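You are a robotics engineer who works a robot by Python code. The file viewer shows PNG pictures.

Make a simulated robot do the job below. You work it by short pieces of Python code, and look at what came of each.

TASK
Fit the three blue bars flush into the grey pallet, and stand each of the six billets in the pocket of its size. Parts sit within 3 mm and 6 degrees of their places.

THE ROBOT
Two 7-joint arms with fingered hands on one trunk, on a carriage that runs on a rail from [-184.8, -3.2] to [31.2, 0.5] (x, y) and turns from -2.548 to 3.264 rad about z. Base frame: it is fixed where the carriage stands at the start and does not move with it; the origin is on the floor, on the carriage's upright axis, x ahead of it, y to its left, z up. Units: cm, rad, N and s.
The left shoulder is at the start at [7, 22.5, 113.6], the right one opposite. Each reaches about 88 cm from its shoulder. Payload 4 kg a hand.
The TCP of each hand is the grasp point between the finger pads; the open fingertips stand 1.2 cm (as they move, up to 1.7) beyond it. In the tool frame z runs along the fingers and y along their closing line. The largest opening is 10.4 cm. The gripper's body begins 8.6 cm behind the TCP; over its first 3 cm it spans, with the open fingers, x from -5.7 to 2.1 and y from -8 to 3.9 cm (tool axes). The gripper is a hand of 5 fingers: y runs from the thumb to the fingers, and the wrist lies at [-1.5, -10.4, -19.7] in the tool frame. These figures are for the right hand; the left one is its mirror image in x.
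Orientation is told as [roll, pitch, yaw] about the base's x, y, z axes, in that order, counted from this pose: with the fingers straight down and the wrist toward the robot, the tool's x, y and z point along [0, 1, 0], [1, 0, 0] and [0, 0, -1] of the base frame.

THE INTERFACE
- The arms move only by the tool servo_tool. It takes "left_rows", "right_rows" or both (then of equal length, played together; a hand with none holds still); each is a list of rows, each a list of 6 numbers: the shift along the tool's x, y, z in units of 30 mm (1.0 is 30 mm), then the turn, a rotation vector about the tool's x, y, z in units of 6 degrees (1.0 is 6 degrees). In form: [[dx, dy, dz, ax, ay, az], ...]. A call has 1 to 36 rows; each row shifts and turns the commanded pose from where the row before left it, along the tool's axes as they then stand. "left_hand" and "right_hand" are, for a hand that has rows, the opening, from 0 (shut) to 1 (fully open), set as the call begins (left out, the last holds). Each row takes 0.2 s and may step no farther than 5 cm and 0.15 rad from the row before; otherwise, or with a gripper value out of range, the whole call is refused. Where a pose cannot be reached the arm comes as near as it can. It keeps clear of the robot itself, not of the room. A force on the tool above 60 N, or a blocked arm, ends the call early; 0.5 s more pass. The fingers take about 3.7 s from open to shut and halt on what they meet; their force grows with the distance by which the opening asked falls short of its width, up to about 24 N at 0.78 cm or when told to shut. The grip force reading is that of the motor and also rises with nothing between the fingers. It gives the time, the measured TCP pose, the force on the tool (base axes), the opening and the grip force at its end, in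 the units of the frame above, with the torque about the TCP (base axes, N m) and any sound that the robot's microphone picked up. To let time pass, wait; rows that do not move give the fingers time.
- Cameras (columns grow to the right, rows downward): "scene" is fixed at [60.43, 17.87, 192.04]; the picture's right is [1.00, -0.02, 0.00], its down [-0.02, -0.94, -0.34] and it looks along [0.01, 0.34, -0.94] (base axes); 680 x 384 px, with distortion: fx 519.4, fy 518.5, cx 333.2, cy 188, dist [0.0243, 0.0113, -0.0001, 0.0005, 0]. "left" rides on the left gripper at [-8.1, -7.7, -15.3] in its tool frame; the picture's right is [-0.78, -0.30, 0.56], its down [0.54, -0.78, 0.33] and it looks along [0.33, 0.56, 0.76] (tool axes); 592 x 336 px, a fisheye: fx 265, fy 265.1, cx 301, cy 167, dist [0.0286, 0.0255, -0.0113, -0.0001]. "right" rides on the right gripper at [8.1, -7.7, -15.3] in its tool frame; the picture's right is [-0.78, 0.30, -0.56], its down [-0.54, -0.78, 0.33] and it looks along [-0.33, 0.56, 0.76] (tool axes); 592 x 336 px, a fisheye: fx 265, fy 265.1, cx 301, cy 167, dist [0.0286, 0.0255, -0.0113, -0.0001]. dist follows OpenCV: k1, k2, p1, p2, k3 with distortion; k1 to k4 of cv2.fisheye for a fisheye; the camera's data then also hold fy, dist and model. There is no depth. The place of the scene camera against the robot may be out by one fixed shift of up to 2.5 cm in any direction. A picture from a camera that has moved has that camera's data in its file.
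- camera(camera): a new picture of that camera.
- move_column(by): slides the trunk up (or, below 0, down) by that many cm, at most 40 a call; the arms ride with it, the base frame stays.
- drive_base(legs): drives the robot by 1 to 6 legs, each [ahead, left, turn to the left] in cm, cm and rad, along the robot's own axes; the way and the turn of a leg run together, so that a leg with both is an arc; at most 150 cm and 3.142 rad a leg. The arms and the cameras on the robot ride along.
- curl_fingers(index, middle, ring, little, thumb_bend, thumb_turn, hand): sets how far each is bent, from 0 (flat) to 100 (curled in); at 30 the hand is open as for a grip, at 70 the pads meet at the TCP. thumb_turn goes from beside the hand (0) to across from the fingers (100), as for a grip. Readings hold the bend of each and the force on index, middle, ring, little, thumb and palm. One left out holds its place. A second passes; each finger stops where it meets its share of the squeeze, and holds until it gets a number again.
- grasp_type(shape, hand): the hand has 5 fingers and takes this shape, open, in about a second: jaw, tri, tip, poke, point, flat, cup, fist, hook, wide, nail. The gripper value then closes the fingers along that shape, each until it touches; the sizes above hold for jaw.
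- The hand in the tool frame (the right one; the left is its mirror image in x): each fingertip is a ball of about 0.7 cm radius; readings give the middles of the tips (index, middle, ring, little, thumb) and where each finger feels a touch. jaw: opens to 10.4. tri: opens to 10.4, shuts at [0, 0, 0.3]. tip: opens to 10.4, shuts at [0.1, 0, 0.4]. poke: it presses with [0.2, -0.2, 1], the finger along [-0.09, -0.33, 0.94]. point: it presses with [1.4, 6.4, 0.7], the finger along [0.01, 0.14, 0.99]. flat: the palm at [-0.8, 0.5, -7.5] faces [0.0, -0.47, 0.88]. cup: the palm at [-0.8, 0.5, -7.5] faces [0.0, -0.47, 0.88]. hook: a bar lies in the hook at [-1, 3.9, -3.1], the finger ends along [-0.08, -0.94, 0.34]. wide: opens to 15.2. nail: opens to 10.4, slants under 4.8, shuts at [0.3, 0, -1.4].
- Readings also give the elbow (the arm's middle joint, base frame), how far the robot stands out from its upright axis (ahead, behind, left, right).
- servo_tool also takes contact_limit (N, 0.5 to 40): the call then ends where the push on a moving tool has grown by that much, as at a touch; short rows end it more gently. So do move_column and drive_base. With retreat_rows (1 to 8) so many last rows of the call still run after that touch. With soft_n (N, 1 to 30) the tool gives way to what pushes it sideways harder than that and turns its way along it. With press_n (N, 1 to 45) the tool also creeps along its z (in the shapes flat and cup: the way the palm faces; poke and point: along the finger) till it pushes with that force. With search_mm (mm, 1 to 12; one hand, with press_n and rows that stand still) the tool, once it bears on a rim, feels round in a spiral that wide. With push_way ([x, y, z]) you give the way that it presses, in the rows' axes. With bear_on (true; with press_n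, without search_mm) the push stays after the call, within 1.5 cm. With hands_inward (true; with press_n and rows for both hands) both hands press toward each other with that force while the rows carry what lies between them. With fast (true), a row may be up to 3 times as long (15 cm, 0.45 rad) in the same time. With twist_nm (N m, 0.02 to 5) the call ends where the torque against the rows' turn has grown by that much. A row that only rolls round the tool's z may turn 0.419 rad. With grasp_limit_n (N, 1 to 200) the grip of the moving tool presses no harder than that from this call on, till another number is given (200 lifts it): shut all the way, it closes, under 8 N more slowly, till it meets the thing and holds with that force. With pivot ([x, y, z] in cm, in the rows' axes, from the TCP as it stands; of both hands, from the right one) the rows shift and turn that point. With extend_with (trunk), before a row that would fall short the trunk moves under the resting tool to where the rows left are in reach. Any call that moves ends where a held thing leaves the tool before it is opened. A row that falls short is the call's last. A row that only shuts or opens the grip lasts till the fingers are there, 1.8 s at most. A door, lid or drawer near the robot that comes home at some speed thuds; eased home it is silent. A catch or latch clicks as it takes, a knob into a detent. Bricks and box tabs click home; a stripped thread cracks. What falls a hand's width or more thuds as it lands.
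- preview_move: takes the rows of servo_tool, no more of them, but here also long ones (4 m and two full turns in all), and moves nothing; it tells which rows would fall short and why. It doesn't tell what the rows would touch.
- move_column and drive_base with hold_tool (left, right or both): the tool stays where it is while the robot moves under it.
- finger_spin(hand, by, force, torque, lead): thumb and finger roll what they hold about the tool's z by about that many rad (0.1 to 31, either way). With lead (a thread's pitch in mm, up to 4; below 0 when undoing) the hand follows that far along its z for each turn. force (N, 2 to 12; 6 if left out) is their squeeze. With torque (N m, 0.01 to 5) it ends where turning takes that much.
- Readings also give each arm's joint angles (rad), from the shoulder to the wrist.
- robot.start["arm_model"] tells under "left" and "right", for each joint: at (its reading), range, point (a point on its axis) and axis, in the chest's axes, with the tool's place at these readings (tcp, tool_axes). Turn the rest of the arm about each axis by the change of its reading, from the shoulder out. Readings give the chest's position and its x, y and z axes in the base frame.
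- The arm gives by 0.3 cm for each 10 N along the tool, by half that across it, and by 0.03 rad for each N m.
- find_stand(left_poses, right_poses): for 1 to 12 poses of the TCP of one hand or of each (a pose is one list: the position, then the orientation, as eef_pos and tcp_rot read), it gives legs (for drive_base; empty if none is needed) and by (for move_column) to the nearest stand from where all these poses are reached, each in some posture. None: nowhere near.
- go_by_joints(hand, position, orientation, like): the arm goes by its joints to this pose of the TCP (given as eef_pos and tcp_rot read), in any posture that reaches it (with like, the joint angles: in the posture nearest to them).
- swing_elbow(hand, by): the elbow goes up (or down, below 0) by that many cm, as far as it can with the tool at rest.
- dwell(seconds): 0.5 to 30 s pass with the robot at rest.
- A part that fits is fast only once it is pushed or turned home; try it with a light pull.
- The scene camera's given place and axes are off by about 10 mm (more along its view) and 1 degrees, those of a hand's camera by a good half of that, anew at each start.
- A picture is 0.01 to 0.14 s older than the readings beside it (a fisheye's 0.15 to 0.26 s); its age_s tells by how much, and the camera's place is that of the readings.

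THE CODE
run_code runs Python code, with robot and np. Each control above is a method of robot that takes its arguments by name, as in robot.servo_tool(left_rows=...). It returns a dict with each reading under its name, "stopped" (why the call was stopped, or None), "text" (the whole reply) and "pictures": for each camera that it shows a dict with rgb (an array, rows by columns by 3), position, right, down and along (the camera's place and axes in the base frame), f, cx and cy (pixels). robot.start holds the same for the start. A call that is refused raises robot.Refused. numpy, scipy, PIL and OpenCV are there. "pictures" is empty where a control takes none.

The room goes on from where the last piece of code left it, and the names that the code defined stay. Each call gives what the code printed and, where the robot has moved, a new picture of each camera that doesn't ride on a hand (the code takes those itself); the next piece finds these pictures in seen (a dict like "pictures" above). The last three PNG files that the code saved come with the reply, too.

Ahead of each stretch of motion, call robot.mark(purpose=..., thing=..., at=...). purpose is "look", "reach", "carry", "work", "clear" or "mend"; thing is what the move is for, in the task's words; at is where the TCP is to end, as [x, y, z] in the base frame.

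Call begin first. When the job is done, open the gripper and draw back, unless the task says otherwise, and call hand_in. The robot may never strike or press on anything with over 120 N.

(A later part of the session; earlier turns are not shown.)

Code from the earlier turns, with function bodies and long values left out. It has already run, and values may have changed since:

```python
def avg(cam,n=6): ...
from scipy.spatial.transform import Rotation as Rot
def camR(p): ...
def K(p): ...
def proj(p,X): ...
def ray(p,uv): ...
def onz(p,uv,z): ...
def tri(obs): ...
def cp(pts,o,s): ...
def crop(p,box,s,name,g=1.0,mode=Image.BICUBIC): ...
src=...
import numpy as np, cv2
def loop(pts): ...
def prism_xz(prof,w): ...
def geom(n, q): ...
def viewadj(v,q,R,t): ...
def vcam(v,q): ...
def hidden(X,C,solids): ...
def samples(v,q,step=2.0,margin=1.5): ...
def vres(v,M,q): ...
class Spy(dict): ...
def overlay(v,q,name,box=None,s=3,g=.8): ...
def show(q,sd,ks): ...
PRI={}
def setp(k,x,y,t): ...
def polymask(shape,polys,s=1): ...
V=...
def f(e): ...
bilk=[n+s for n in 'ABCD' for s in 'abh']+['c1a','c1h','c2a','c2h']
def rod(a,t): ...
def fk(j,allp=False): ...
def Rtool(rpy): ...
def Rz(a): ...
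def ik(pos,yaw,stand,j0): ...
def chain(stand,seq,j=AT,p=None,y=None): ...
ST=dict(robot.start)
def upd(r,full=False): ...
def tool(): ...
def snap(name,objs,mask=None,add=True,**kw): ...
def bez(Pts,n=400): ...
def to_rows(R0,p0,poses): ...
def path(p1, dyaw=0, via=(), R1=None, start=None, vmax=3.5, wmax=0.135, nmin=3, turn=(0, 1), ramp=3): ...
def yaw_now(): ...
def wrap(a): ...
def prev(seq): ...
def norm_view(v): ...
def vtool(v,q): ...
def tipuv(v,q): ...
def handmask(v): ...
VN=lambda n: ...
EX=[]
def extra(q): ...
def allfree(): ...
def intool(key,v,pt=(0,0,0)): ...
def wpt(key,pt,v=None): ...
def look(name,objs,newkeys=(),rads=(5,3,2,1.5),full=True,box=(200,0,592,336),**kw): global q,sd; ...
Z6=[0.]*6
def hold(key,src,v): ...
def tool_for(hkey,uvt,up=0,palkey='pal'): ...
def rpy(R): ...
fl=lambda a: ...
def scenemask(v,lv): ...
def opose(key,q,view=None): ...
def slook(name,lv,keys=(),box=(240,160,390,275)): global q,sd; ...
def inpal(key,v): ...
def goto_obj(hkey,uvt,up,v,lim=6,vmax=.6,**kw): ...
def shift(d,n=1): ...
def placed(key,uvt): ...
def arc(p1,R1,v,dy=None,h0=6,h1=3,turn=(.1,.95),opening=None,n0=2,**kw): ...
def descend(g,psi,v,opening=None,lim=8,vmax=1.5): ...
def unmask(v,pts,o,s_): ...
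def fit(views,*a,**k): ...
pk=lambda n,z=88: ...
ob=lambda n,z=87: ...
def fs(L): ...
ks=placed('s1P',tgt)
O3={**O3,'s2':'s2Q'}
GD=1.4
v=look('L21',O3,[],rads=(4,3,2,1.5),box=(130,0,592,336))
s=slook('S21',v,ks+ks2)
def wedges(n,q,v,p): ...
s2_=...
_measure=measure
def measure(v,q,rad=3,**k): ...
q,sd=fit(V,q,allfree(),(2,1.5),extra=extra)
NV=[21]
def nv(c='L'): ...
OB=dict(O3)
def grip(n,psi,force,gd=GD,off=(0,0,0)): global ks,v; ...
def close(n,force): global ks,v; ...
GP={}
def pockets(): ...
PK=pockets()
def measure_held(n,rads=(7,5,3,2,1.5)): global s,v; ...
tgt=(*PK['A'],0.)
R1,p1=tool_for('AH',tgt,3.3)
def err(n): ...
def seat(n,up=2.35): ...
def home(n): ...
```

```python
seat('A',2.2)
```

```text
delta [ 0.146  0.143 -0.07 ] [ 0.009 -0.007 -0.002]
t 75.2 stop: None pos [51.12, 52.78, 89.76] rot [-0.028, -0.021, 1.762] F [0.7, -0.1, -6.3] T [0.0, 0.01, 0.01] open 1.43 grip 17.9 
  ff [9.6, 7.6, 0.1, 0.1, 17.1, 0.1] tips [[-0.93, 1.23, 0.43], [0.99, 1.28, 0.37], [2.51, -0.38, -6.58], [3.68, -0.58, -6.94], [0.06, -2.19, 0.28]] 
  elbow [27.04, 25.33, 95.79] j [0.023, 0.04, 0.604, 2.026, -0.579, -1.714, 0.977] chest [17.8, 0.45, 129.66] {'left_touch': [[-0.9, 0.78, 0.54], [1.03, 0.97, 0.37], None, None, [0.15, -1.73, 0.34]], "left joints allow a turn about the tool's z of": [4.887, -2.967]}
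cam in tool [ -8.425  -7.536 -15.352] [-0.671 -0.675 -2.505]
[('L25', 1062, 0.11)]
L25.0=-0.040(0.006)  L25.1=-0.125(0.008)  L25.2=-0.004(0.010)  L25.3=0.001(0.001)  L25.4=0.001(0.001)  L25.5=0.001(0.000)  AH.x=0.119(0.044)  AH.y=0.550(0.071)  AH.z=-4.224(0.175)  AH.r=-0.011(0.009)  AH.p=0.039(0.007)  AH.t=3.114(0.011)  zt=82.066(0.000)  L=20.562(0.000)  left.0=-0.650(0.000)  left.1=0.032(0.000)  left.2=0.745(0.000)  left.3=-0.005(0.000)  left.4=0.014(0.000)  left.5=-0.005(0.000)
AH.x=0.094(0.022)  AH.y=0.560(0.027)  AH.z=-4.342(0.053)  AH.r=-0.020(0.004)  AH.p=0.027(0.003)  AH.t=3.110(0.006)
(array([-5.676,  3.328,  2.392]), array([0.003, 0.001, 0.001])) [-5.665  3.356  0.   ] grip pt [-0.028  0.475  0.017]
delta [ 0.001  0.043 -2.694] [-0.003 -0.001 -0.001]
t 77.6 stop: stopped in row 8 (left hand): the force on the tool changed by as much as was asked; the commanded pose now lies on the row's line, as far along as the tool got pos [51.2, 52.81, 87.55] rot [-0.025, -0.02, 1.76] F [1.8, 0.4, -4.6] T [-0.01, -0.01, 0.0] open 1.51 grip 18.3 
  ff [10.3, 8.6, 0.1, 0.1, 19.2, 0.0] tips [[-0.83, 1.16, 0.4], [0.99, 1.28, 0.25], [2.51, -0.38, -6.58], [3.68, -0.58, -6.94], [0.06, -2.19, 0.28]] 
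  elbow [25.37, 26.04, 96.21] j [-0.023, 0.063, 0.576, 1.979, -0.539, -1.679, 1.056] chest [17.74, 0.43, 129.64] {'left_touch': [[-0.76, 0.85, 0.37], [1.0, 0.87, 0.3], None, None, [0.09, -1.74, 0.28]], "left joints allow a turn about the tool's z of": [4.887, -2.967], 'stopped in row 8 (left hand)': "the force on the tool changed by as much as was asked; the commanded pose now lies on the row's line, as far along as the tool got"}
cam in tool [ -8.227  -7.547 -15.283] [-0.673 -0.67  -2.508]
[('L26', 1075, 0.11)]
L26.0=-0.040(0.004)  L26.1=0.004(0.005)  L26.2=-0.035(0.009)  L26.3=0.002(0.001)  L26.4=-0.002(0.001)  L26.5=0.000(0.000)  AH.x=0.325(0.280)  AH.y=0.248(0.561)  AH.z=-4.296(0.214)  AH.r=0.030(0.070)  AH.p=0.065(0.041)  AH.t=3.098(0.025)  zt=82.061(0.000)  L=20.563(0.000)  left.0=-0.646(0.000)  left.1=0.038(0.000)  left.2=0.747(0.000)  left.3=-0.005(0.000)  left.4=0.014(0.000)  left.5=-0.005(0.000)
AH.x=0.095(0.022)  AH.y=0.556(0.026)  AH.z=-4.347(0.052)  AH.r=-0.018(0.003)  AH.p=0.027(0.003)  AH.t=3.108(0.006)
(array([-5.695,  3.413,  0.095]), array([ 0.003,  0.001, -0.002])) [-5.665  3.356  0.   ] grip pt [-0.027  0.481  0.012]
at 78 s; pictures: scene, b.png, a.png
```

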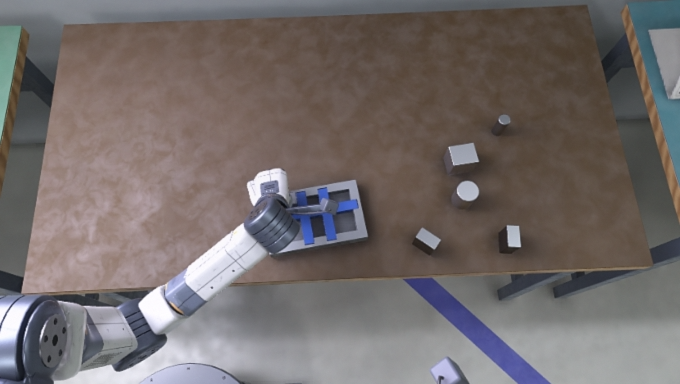

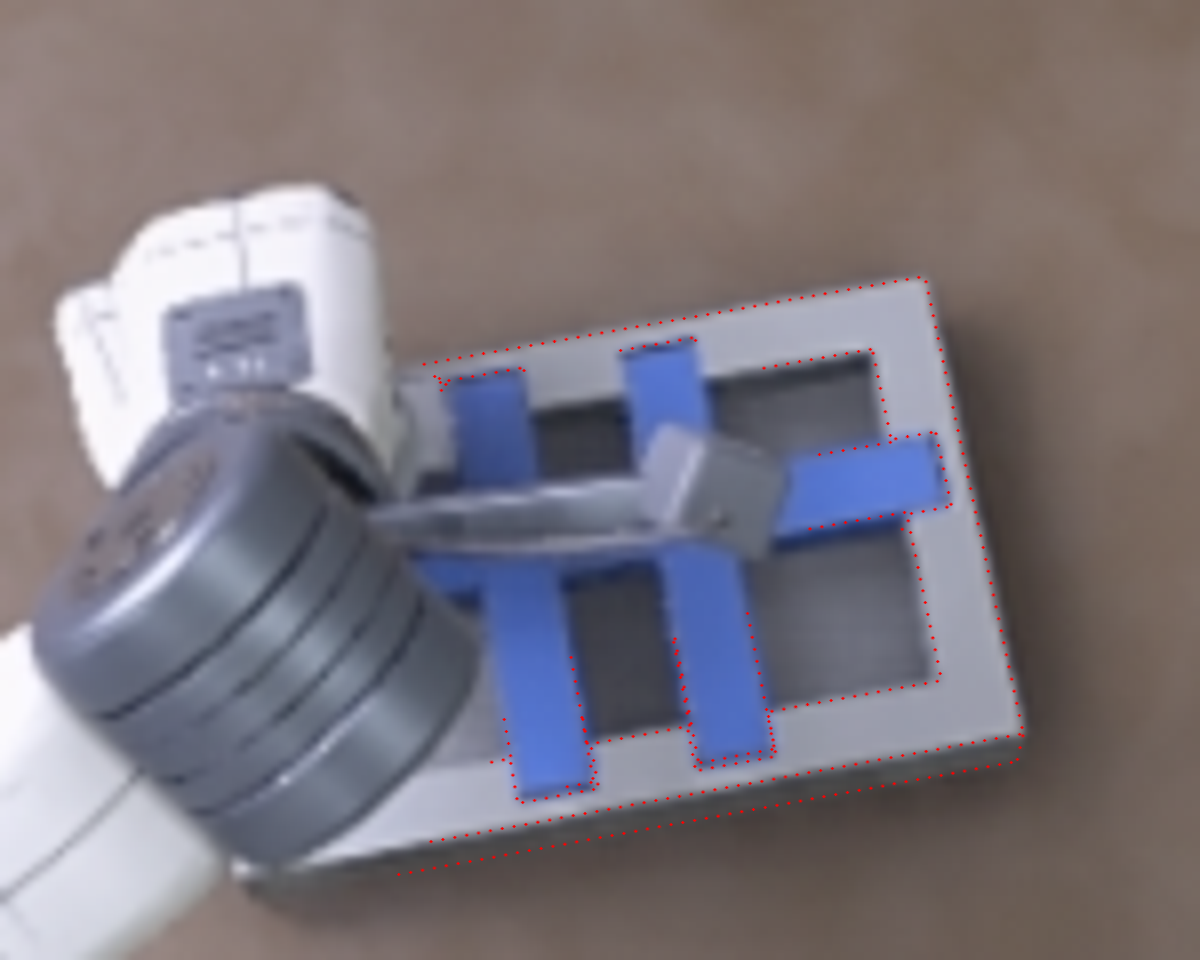

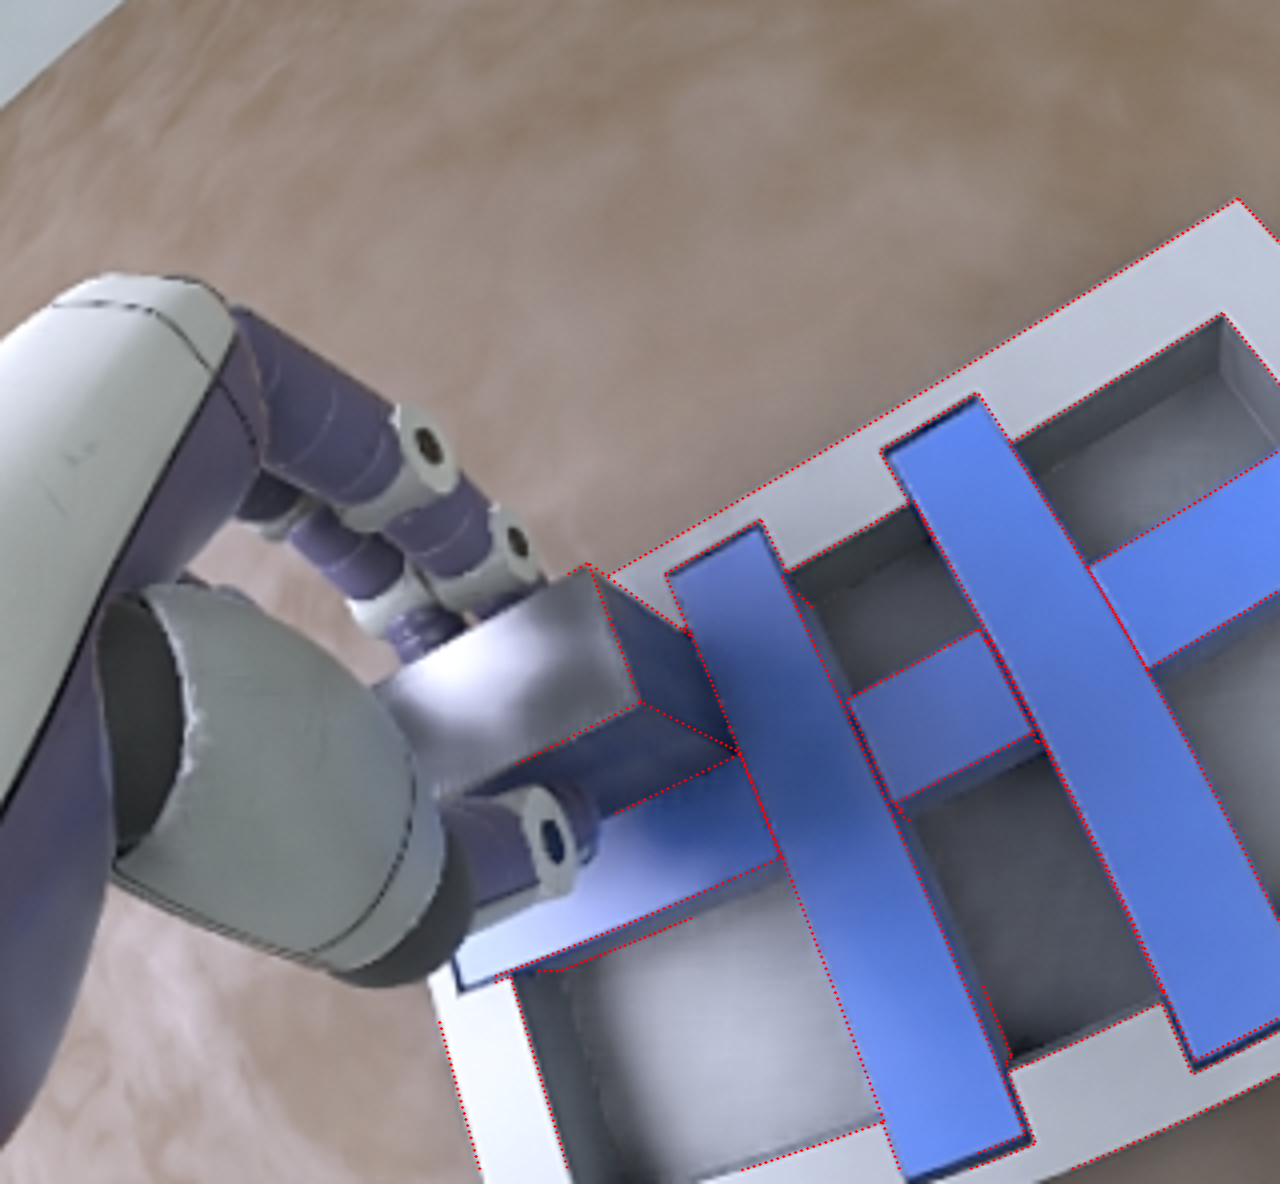

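```python
def release(n,thing,op,rise=0,op2=None):
    global ks
    robot.mark(purpose='clear',thing=thing,at=fl(tool()[1]+[0,0,max(rise,4)]))
    upd(robot.servo_tool(left_rows=[Z6],left_hand=op))
    assert max(ST['left_finger forces'])<1
    ks=placed(n+'P',tgt);OB[n]=n+'P'
    for k in('.r','.p'): PRI[n+'P'+k]=(0,.02)
    if n[0]=='c': ks=ks[:-1]
release('A','long flat billet',.38)
upd(robot.servo_tool(left_rows=[shift([0,0,d])[0] for d in(.6,1.2,1.6,1.4,.8)],left_hand=.5))
g=wpt('B',(0,0,5.8-GD))
robot.mark(purpose='reach',thing='big block billet',at=fl(g))
upd(robot.drive_base(legs=[[13.3,0,0]]))
upd(robot.drive_base(legs=[[0,0,-.36]],hold_tool='left'));print(ST['robot x, y, heading'],ST['right_eef_pos'])
v=look(nv(),OB,ks,rads=(8,5,3,2,1.5),box=(130,0,592,336));s=slook(nv('S'),v,ks,box=(240,145,390,265))
```

```text
t 79.0 stop: None pos [51.05, 52.86, 87.47] rot [-0.028, -0.022, 1.762] F [0.0, 0.4, -0.4] T [0.0, -0.01, 0.0] open 4.06 grip 0.1 
  ff [0.0, 0.1, 0.0, 0.1, 0.0, 0.0] tips [[-0.89, 2.74, 0.41], [0.82, 2.65, 0.48], [2.51, -0.62, -5.76], [3.58, -0.83, -6.33], [0.06, -2.79, 0.27]] 
  elbow [25.55, 25.88, 95.7] j [-0.026, 0.061, 0.576, 1.979, -0.541, -1.676, 1.058] chest [17.63, 0.31, 129.65] {'left_mean force': [0.12, -0.45, -1.05], 'right_mean force': [0.08, -0.27, -0.12], "left joints allow a turn about the tool's z of": [4.887, -2.967]}
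t 81.0 stop: None pos [51.03, 52.99, 93.21] rot [-0.028, -0.022, 1.762] F [0.2, 0.0, 0.3] T [0.0, 0.0, 0.0] open 5.04 grip 0.1 
  ff [0.1, 0.0, 0.1, 0.1, 0.0, 0.0] tips [[-0.9, 3.29, 0.45], [0.81, 3.3, 0.41], [2.57, -0.69, -5.62], [3.57, -0.82, -6.23], [0.0, -3.34, 0.31]] 
  elbow [27.92, 27.23, 96.11] j [0.038, 0.106, 0.585, 2.087, -0.553, -1.827, 0.949] chest [17.63, 0.3, 129.65] {"left joints allow a turn about the tool's z of": [4.887, -2.967]}
t 82.9 stop: None pos [64.12, 53.18, 93.27] rot [-0.026, -0.021, 1.761] F [-0.7, 0.7, -0.3] T [0.0, -0.03, 0.02] open 5.04 grip 0.1 
  ff [0.1, 0.0, 0.1, 0.0, 0.0, 0.0] tips [[-0.9, 3.29, 0.45], [0.81, 3.3, 0.41], [2.57, -0.69, -5.62], [3.57, -0.82, -6.23], [0.0, -3.34, 0.31]] 
  elbow [40.65, 27.44, 95.88] j [0.04, 0.105, 0.583, 2.086, -0.553, -1.827, 0.951] chest [30.62, 0.57, 129.73] {}
t 86.3 stop: None pos [63.9, 53.21, 93.2] rot [-0.028, -0.021, 1.763] F [-0.3, 0.1, -0.2] T [-0.02, -0.03, -0.01] open 5.04 grip 0.1 
  ff [0.0, 0.1, 0.0, 0.0, 0.0, 0.0] tips [[-0.9, 3.29, 0.45], [0.81, 3.3, 0.41], [2.57, -0.69, -5.62], [3.57, -0.82, -6.23], [0.0, -3.34, 0.31]] 
  elbow [41.54, 25.91, 96.4] j [-0.199, 0.094, 1.122, 2.175, -0.34, -1.78, 0.92] chest [30.8, 0.52, 129.6] {}
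[31.23, 0.74, -0.358] [91.8, -12.66, 123.35]
cam in tool [ -8.277  -7.562 -15.196] [-0.67  -0.674 -2.507]
[('L27', 847, 0.13)]
L27.0=-0.005(0.028)  L27.1=-0.015(0.031)  L27.2=0.021(0.020)  L27.3=-0.001(0.001)  L27.4=-0.000(0.001)  L27.5=0.003(0.001)  AP.x=-5.736(1.478)  AP.y=3.501(0.487)  AP.z=0.136(1.266)  AP.r=0.013(0.016)  AP.p=-0.002(0.020)  AP.t=0.011(0.055)  zt=82.065(0.055)  L=20.560(0.020)  left.0=-0.648(0.031)  left.1=0.038(0.027)  left.2=0.748(0.047)  left.3=-0.005(0.001)  left.4=0.014(0.001)  left.5=-0.005(0.001)
AP.x=-5.702(0.092)  AP.y=3.463(0.110)  AP.z=0.161(0.062)  AP.r=0.013(0.015)  AP.p=-0.003(0.016)  AP.t=-0.000(0.030)
at 86 s; pictures: scene, a.png, b.png
```

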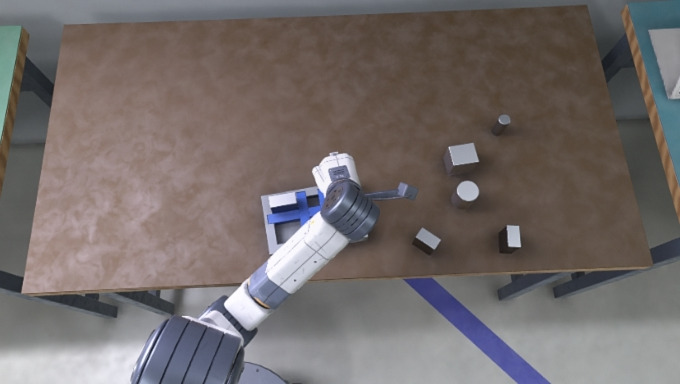

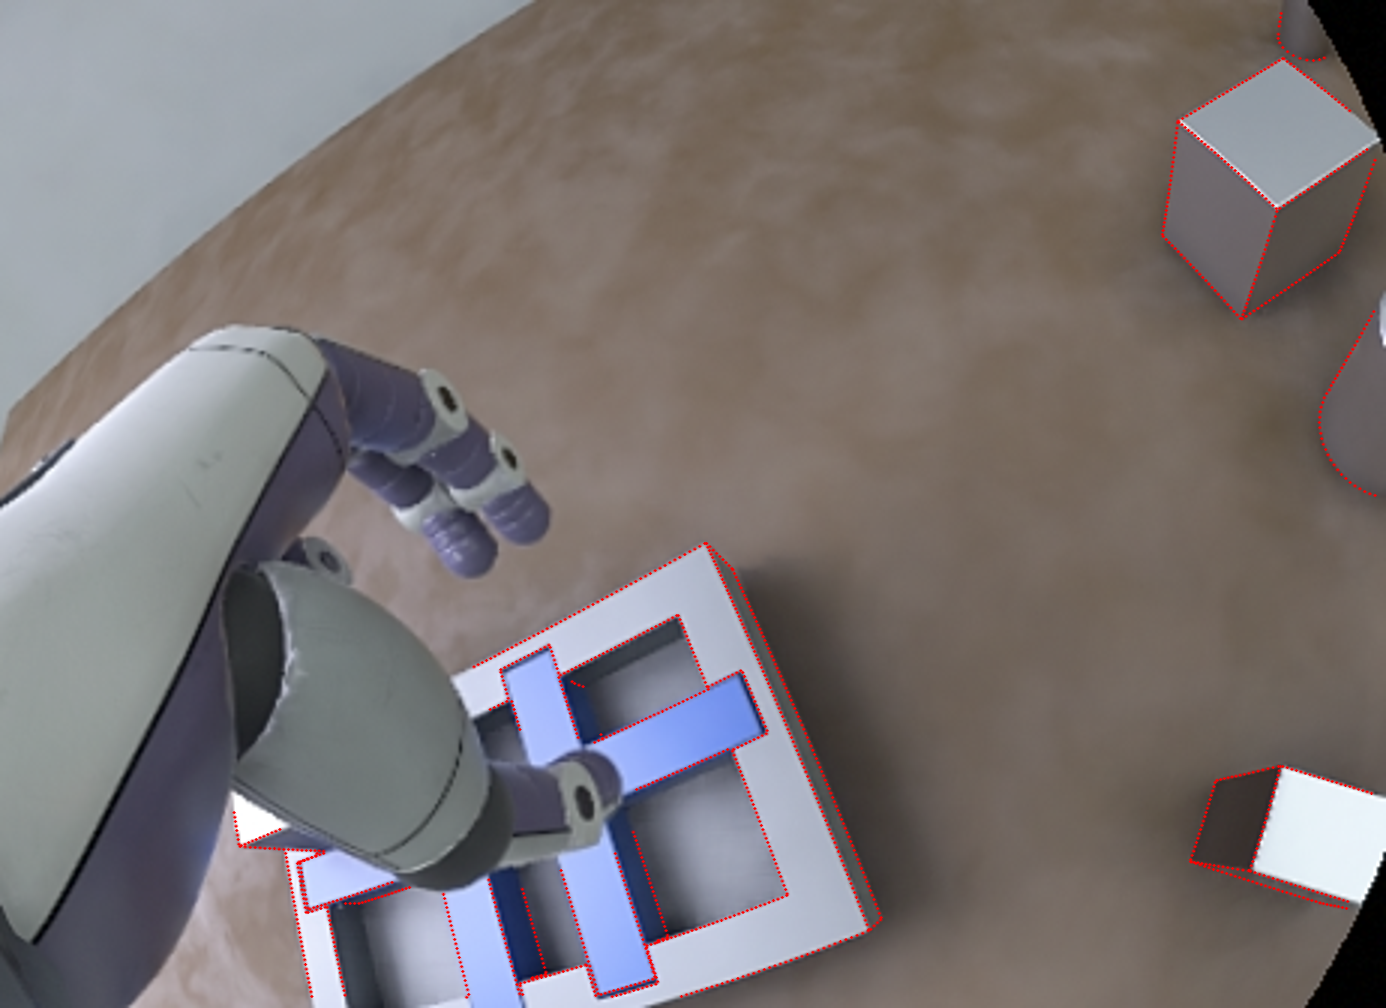

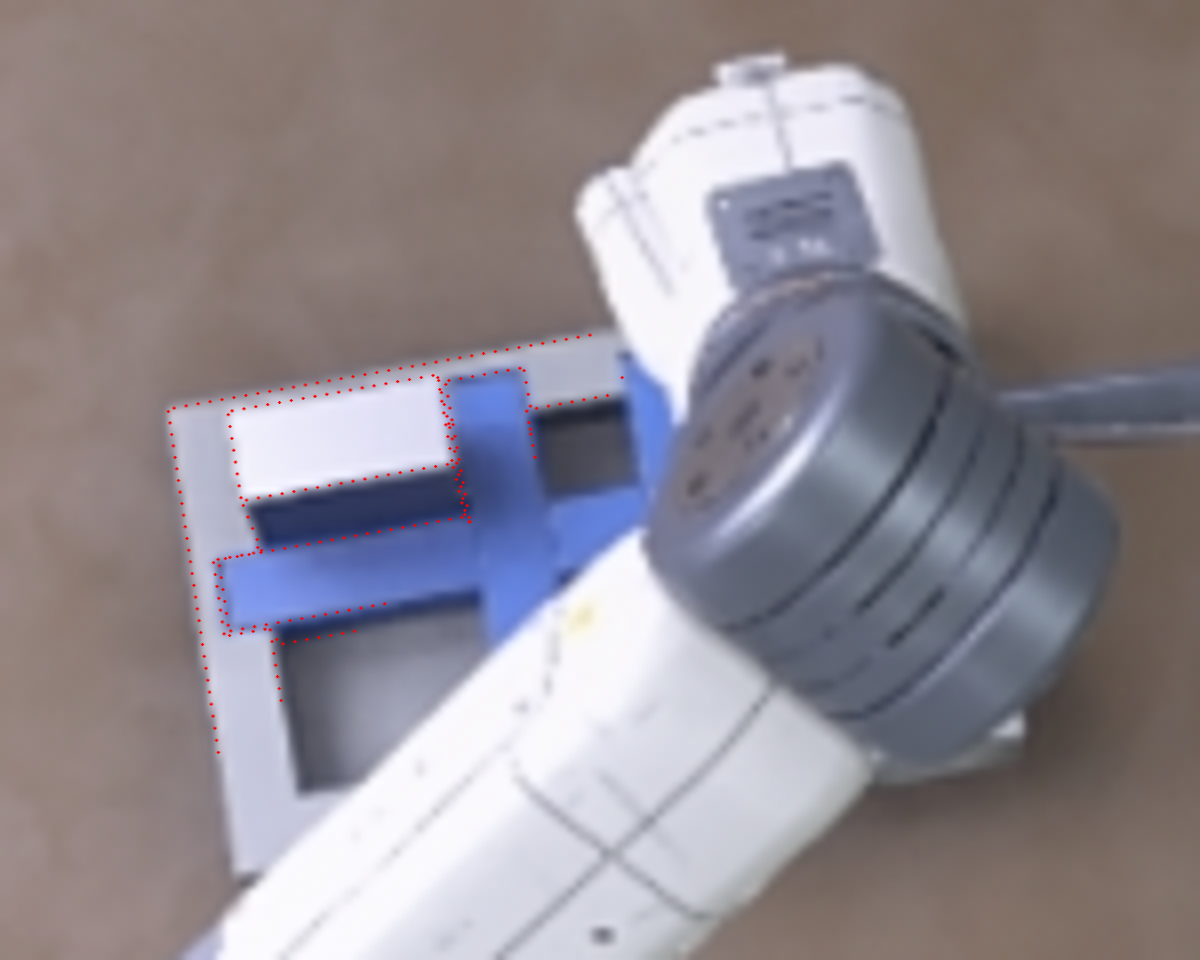

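```python
PK=pockets()
prev([(ob('B',91),8),(ob('B',86),8),(ob('B',93),8),(pk('B',93),9),(pk('B',87),9),(pk('B',93),9),(ob('D',92),86),(ob('D',86),86),(ob('D',96),86),(pk('D',96),99),(pk('D',87),99),(pk('D',93),99),(ob('c1',91),38),(ob('c1',86.5),38)])
g=wpt('B',(0,0,5.8-1.7));psi=q['B.t']
arc(g+[0,0,4.6],Rtool([0,0,psi]),v,h0=0,h1=2.5,n0=0,turn=(0,.97),opening=.68)
v=look(nv(),OB,[],rads=(4,3,2,1.5),box=(130,0,592,336));s=slook(nv('S'),v,ks,box=(240,145,390,265));print(intool('B',v,(0,0,5.8)))
```

```text
16 left hand would fall short: row 15, 16 (row 15: the arm is stretched; short by 0.7 cm and 0.017 rad; the last pose is in reach with the trunk moved by -10.0 cm; with extend_with the robot looks for a place from which the rows are in reach)
left fingertips at the last pose, as now bent (base frame): [[102.6, 71.3, 86.1], [101.6, 72.6, 86.1], [97.4, 71.5, 92.1], [96.6, 72.3, 92.7], [96.8, 67.8, 86.2]]
15 [89.676 62.002 90.772] -1.62 every row is in reach
t 89.8 stop: None pos [89.53, 61.85, 90.8] rot [-0.004, 0.002, 0.15] F [0.2, 0.8, -0.2] T [-0.04, 0.01, 0.01] open 7.01 grip 0.1 
  ff [0.1, 0.0, 0.1, 0.1, 0.0, 0.0] tips [[-0.86, 4.26, 0.37], [0.84, 4.14, 0.44], [2.57, -0.69, -5.62], [3.57, -0.82, -6.23], [0.01, -4.29, 0.35]] 
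  elbow [52.56, 43.91, 107.48] j [-0.127, 0.81, 0.89, 1.145, 0.862, -1.138, -0.452] chest [30.79, 0.51, 129.6] {"left joints allow a turn about the tool's z of": [0.873, -2.269]}
cam in tool [ -8.16   -7.545 -15.422] [-0.675 -0.671 -2.506]
[('L28', 468, 0.15)]
L28.0=-0.047(0.041)  L28.1=0.007(0.046)  L28.2=0.005(0.026)  L28.3=0.001(0.001)  L28.4=0.000(0.001)  L28.5=-0.002(0.001)  zt=82.073(0.056)  L=20.560(0.018)  left.0=-0.652(0.031)  left.1=0.038(0.026)  left.2=0.740(0.046)  left.3=-0.005(0.001)  left.4=0.014(0.001)  left.5=-0.005(0.001)
AP.x=-5.705(0.092)  AP.y=3.466(0.110)  AP.z=0.158(0.062)  AP.r=0.013(0.015)  AP.p=-0.004(0.016)  AP.t=-0.000(0.030)
(array([0.137, 0.151, 3.008]), array([[ 0.001,  1.   , -0.002],
       [ 1.   , -0.001, -0.003],
       [-0.003, -0.002, -1.   ]]))
at 90 s; pictures: scene, a.png, b.png
```

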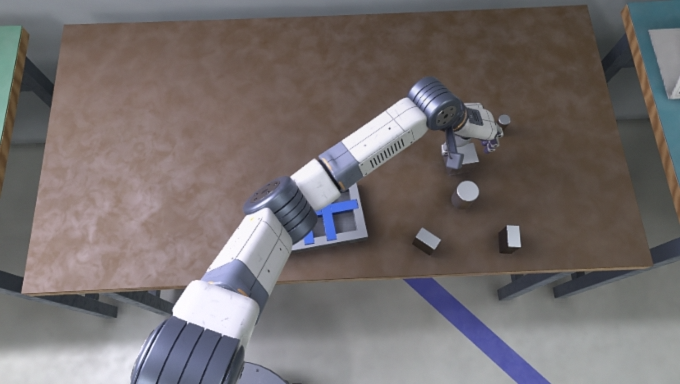

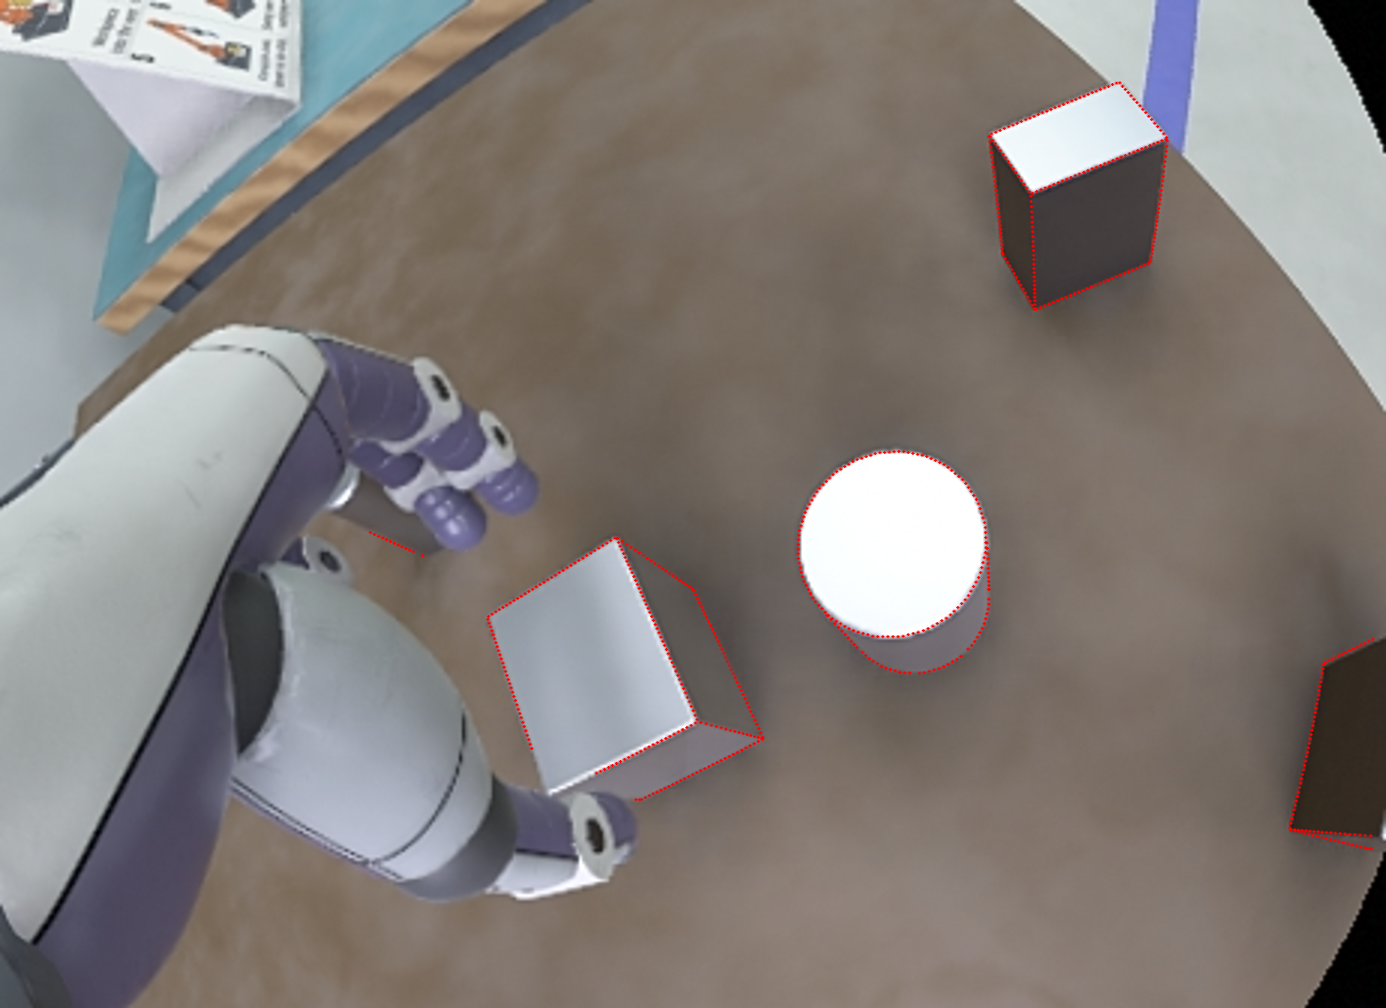

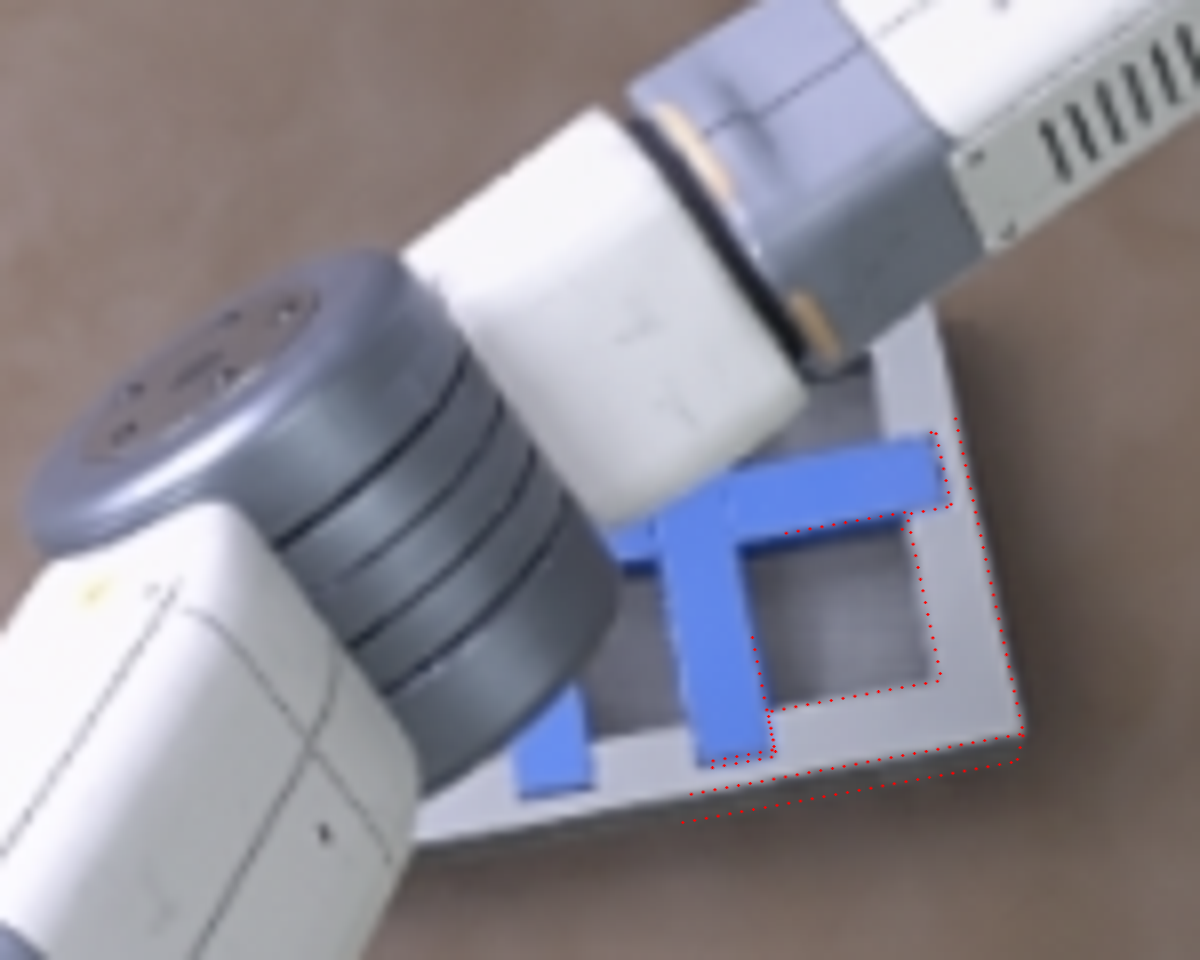

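```python
def grip(n,psi,force,gd=GD,off=(0,0,0),tolx=.3):
    global v,ks
    g=wpt(n,(0,0,5.8-gd))+Rtool([0,0,psi])@np.array(off,float)
    r=descend(g,psi,v);assert not r['stopped']
    v=look(nv(),OB);x,_=intool(n,v,(0,0,5.8));print('top in tool',x);x=x+off;assert abs(x[1]+.1)<.35 and abs(x[0])<tolx
    close(n,force)
    assert min(np.array(ST['left_finger forces'])[[0,1,4]])>3
def carry(n,thing,h0=6,h1=3,mid=(),up=3.3,dy=None,**kw):
    R1,p1=tool_for(n+'H',tgt,up);R0_,p0=vtool(v,q)
    d=wrap(rpy(R1)[2]-rpy(R0_)[2])
    rows=path(p1,d,via=[p0+[0,0,h0]]*2+[np.array(m,float) for m in mid]+[p1+[0,0,h1]],R1=R1,start=(R0_,p0),**{**dict(turn=(.1,.9),vmax=3,ramp=4),**kw})
    pv=robot.preview_move(left_rows=rows)['text'];print(len(rows),p1,round(d,2),pv.split('\nleft fingertips')[0]);assert pv.startswith('every')
    robot.mark(purpose='carry',thing=thing,at=fl(p1-[0,0,up]))
    r=upd(robot.servo_tool(left_rows=rows));assert not r['stopped']
    measure_held(n)
grip('B',q['B.t'],200,1.7)
tgt=(*PK['B'],0.)
carry('B','big block billet',mid=[(68,49,93)],h1=2)
```

```text
t 92.1 stop: None pos [89.75, 62.04, 86.0] rot [0.005, 0.001, 0.144] F [0.0, 0.0, 0.4] T [0.01, -0.04, 0.01] open 7.01 grip 0.1 
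  ff [0.1, 0.0, 0.0, 0.1, 0.1, 0.0] tips [[-0.86, 4.26, 0.37], [0.84, 4.14, 0.44], [2.57, -0.69, -5.62], [3.57, -0.82, -6.23], [0.01, -4.29, 0.35]] 
  elbow [53.69, 42.84, 106.73] j [-0.075, 0.785, 0.838, 1.011, 0.871, -1.025, -0.55] chest [30.8, 0.52, 129.6] {"left joints allow a turn about the tool's z of": [0.698, -2.094]}
cam in tool [ -8.037  -7.477 -15.273] [-0.674 -0.674 -2.506]
[('L29', 434, 0.13)]
L29.0=-0.000(0.037)  L29.1=0.018(0.041)  L29.2=0.079(0.025)  L29.3=-0.002(0.001)  L29.4=-0.001(0.001)  L29.5=-0.003(0.001)  zt=82.062(0.055)  L=20.558(0.017)  left.0=-0.649(0.030)  left.1=0.045(0.026)  left.2=0.749(0.045)  left.3=-0.005(0.001)  left.4=0.014(0.001)  left.5=-0.005(0.001)
top in tool [-0.079 -0.209 -1.787]
t 94.1 stop: None pos [89.75, 62.06, 86.02] rot [0.004, 0.001, 0.147] F [-0.4, -0.4, -0.8] T [0.01, 0.04, 0.03] open 4.43 grip 24.0 
  ff [11.9, 11.8, 0.0, 0.0, 24.3, 0.0] tips [[-0.99, 2.9, 0.39], [0.8, 2.86, 0.47], [2.56, -0.61, -6.2], [3.59, -0.81, -6.59], [-0.03, -3.4, 0.33]] 
  elbow [53.6, 42.58, 106.82] j [-0.073, 0.787, 0.836, 1.009, 0.869, -1.026, -0.548] chest [30.79, 0.52, 129.6] {'left_mean force': [0.09, -0.06, 0.2], 'left_touch': [[-0.9, 2.52, 0.43], [0.75, 2.51, 0.42], None, None, [0.05, -3.02, 0.25]], 'right_mean force': [-0.02, -0.08, -0.01], "left joints allow a turn about the tool's z of": [0.698, -2.094]}
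grip point [-0.086  0.211 -0.   ]
18 [52.447 46.897 90.364] 0.01 every row is in reach
t 98.1 stop: None pos [52.58, 46.47, 90.29] rot [0.003, -0.005, 0.155] F [0.1, -0.1, -4.2] T [-0.01, -0.01, 0.04] open 4.36 grip 24.1 
  ff [11.7, 11.5, 0.1, 0.1, 23.2, 0.1] tips [[-0.99, 2.9, 0.39], [0.8, 2.86, 0.47], [2.46, -0.41, -6.54], [3.68, -0.57, -6.97], [-0.03, -3.4, 0.33]] 
  elbow [16.83, 26.47, 112.24] j [-1.052, -0.145, 1.189, 2.199, 1.225, -0.969, -0.572] chest [30.8, 0.56, 129.55] {'left_touch': [[-0.94, 2.47, 0.39], [0.81, 2.52, 0.42], None, None, [0.06, -2.96, 0.34]], "left joints allow a turn about the tool's z of": [3.316, -0.175]}
cam in tool [ -8.062  -7.496 -15.372] [-0.676 -0.672 -2.507]
[('L30', 782, 0.13)]
L30.0=0.038(0.005)  L30.1=0.031(0.009)  L30.2=-0.014(0.014)  L30.3=0.002(0.001)  L30.4=0.002(0.001)  L30.5=0.000(0.000)  BH.x=-0.193(0.014)  BH.y=0.252(0.017)  BH.z=-3.981(0.040)  BH.r=-0.021(0.003)  BH.p=0.000(0.005)  BH.t=-1.575(0.004)  zt=82.062(0.000)  L=20.558(0.000)  left.0=-0.649(0.000)  left.1=0.045(0.000)  left.2=0.749(0.000)  left.3=-0.005(0.000)  left.4=0.014(0.000)  left.5=-0.005(0.000)
BH.x=-0.190(0.020)  BH.y=0.248(0.022)  BH.z=-3.999(0.044)  BH.r=-0.022(0.003)  BH.p=0.001(0.005)  BH.t=-1.574(0.004)
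(array([-5.475, -2.789,  3.27 ]), array([-0.016, -0.002, -0.006])) [-5.668 -2.32   0.   ] grip pt [-0.102  0.242  0.013]
at 98 s; pictures: scene, b.png, a.png
```

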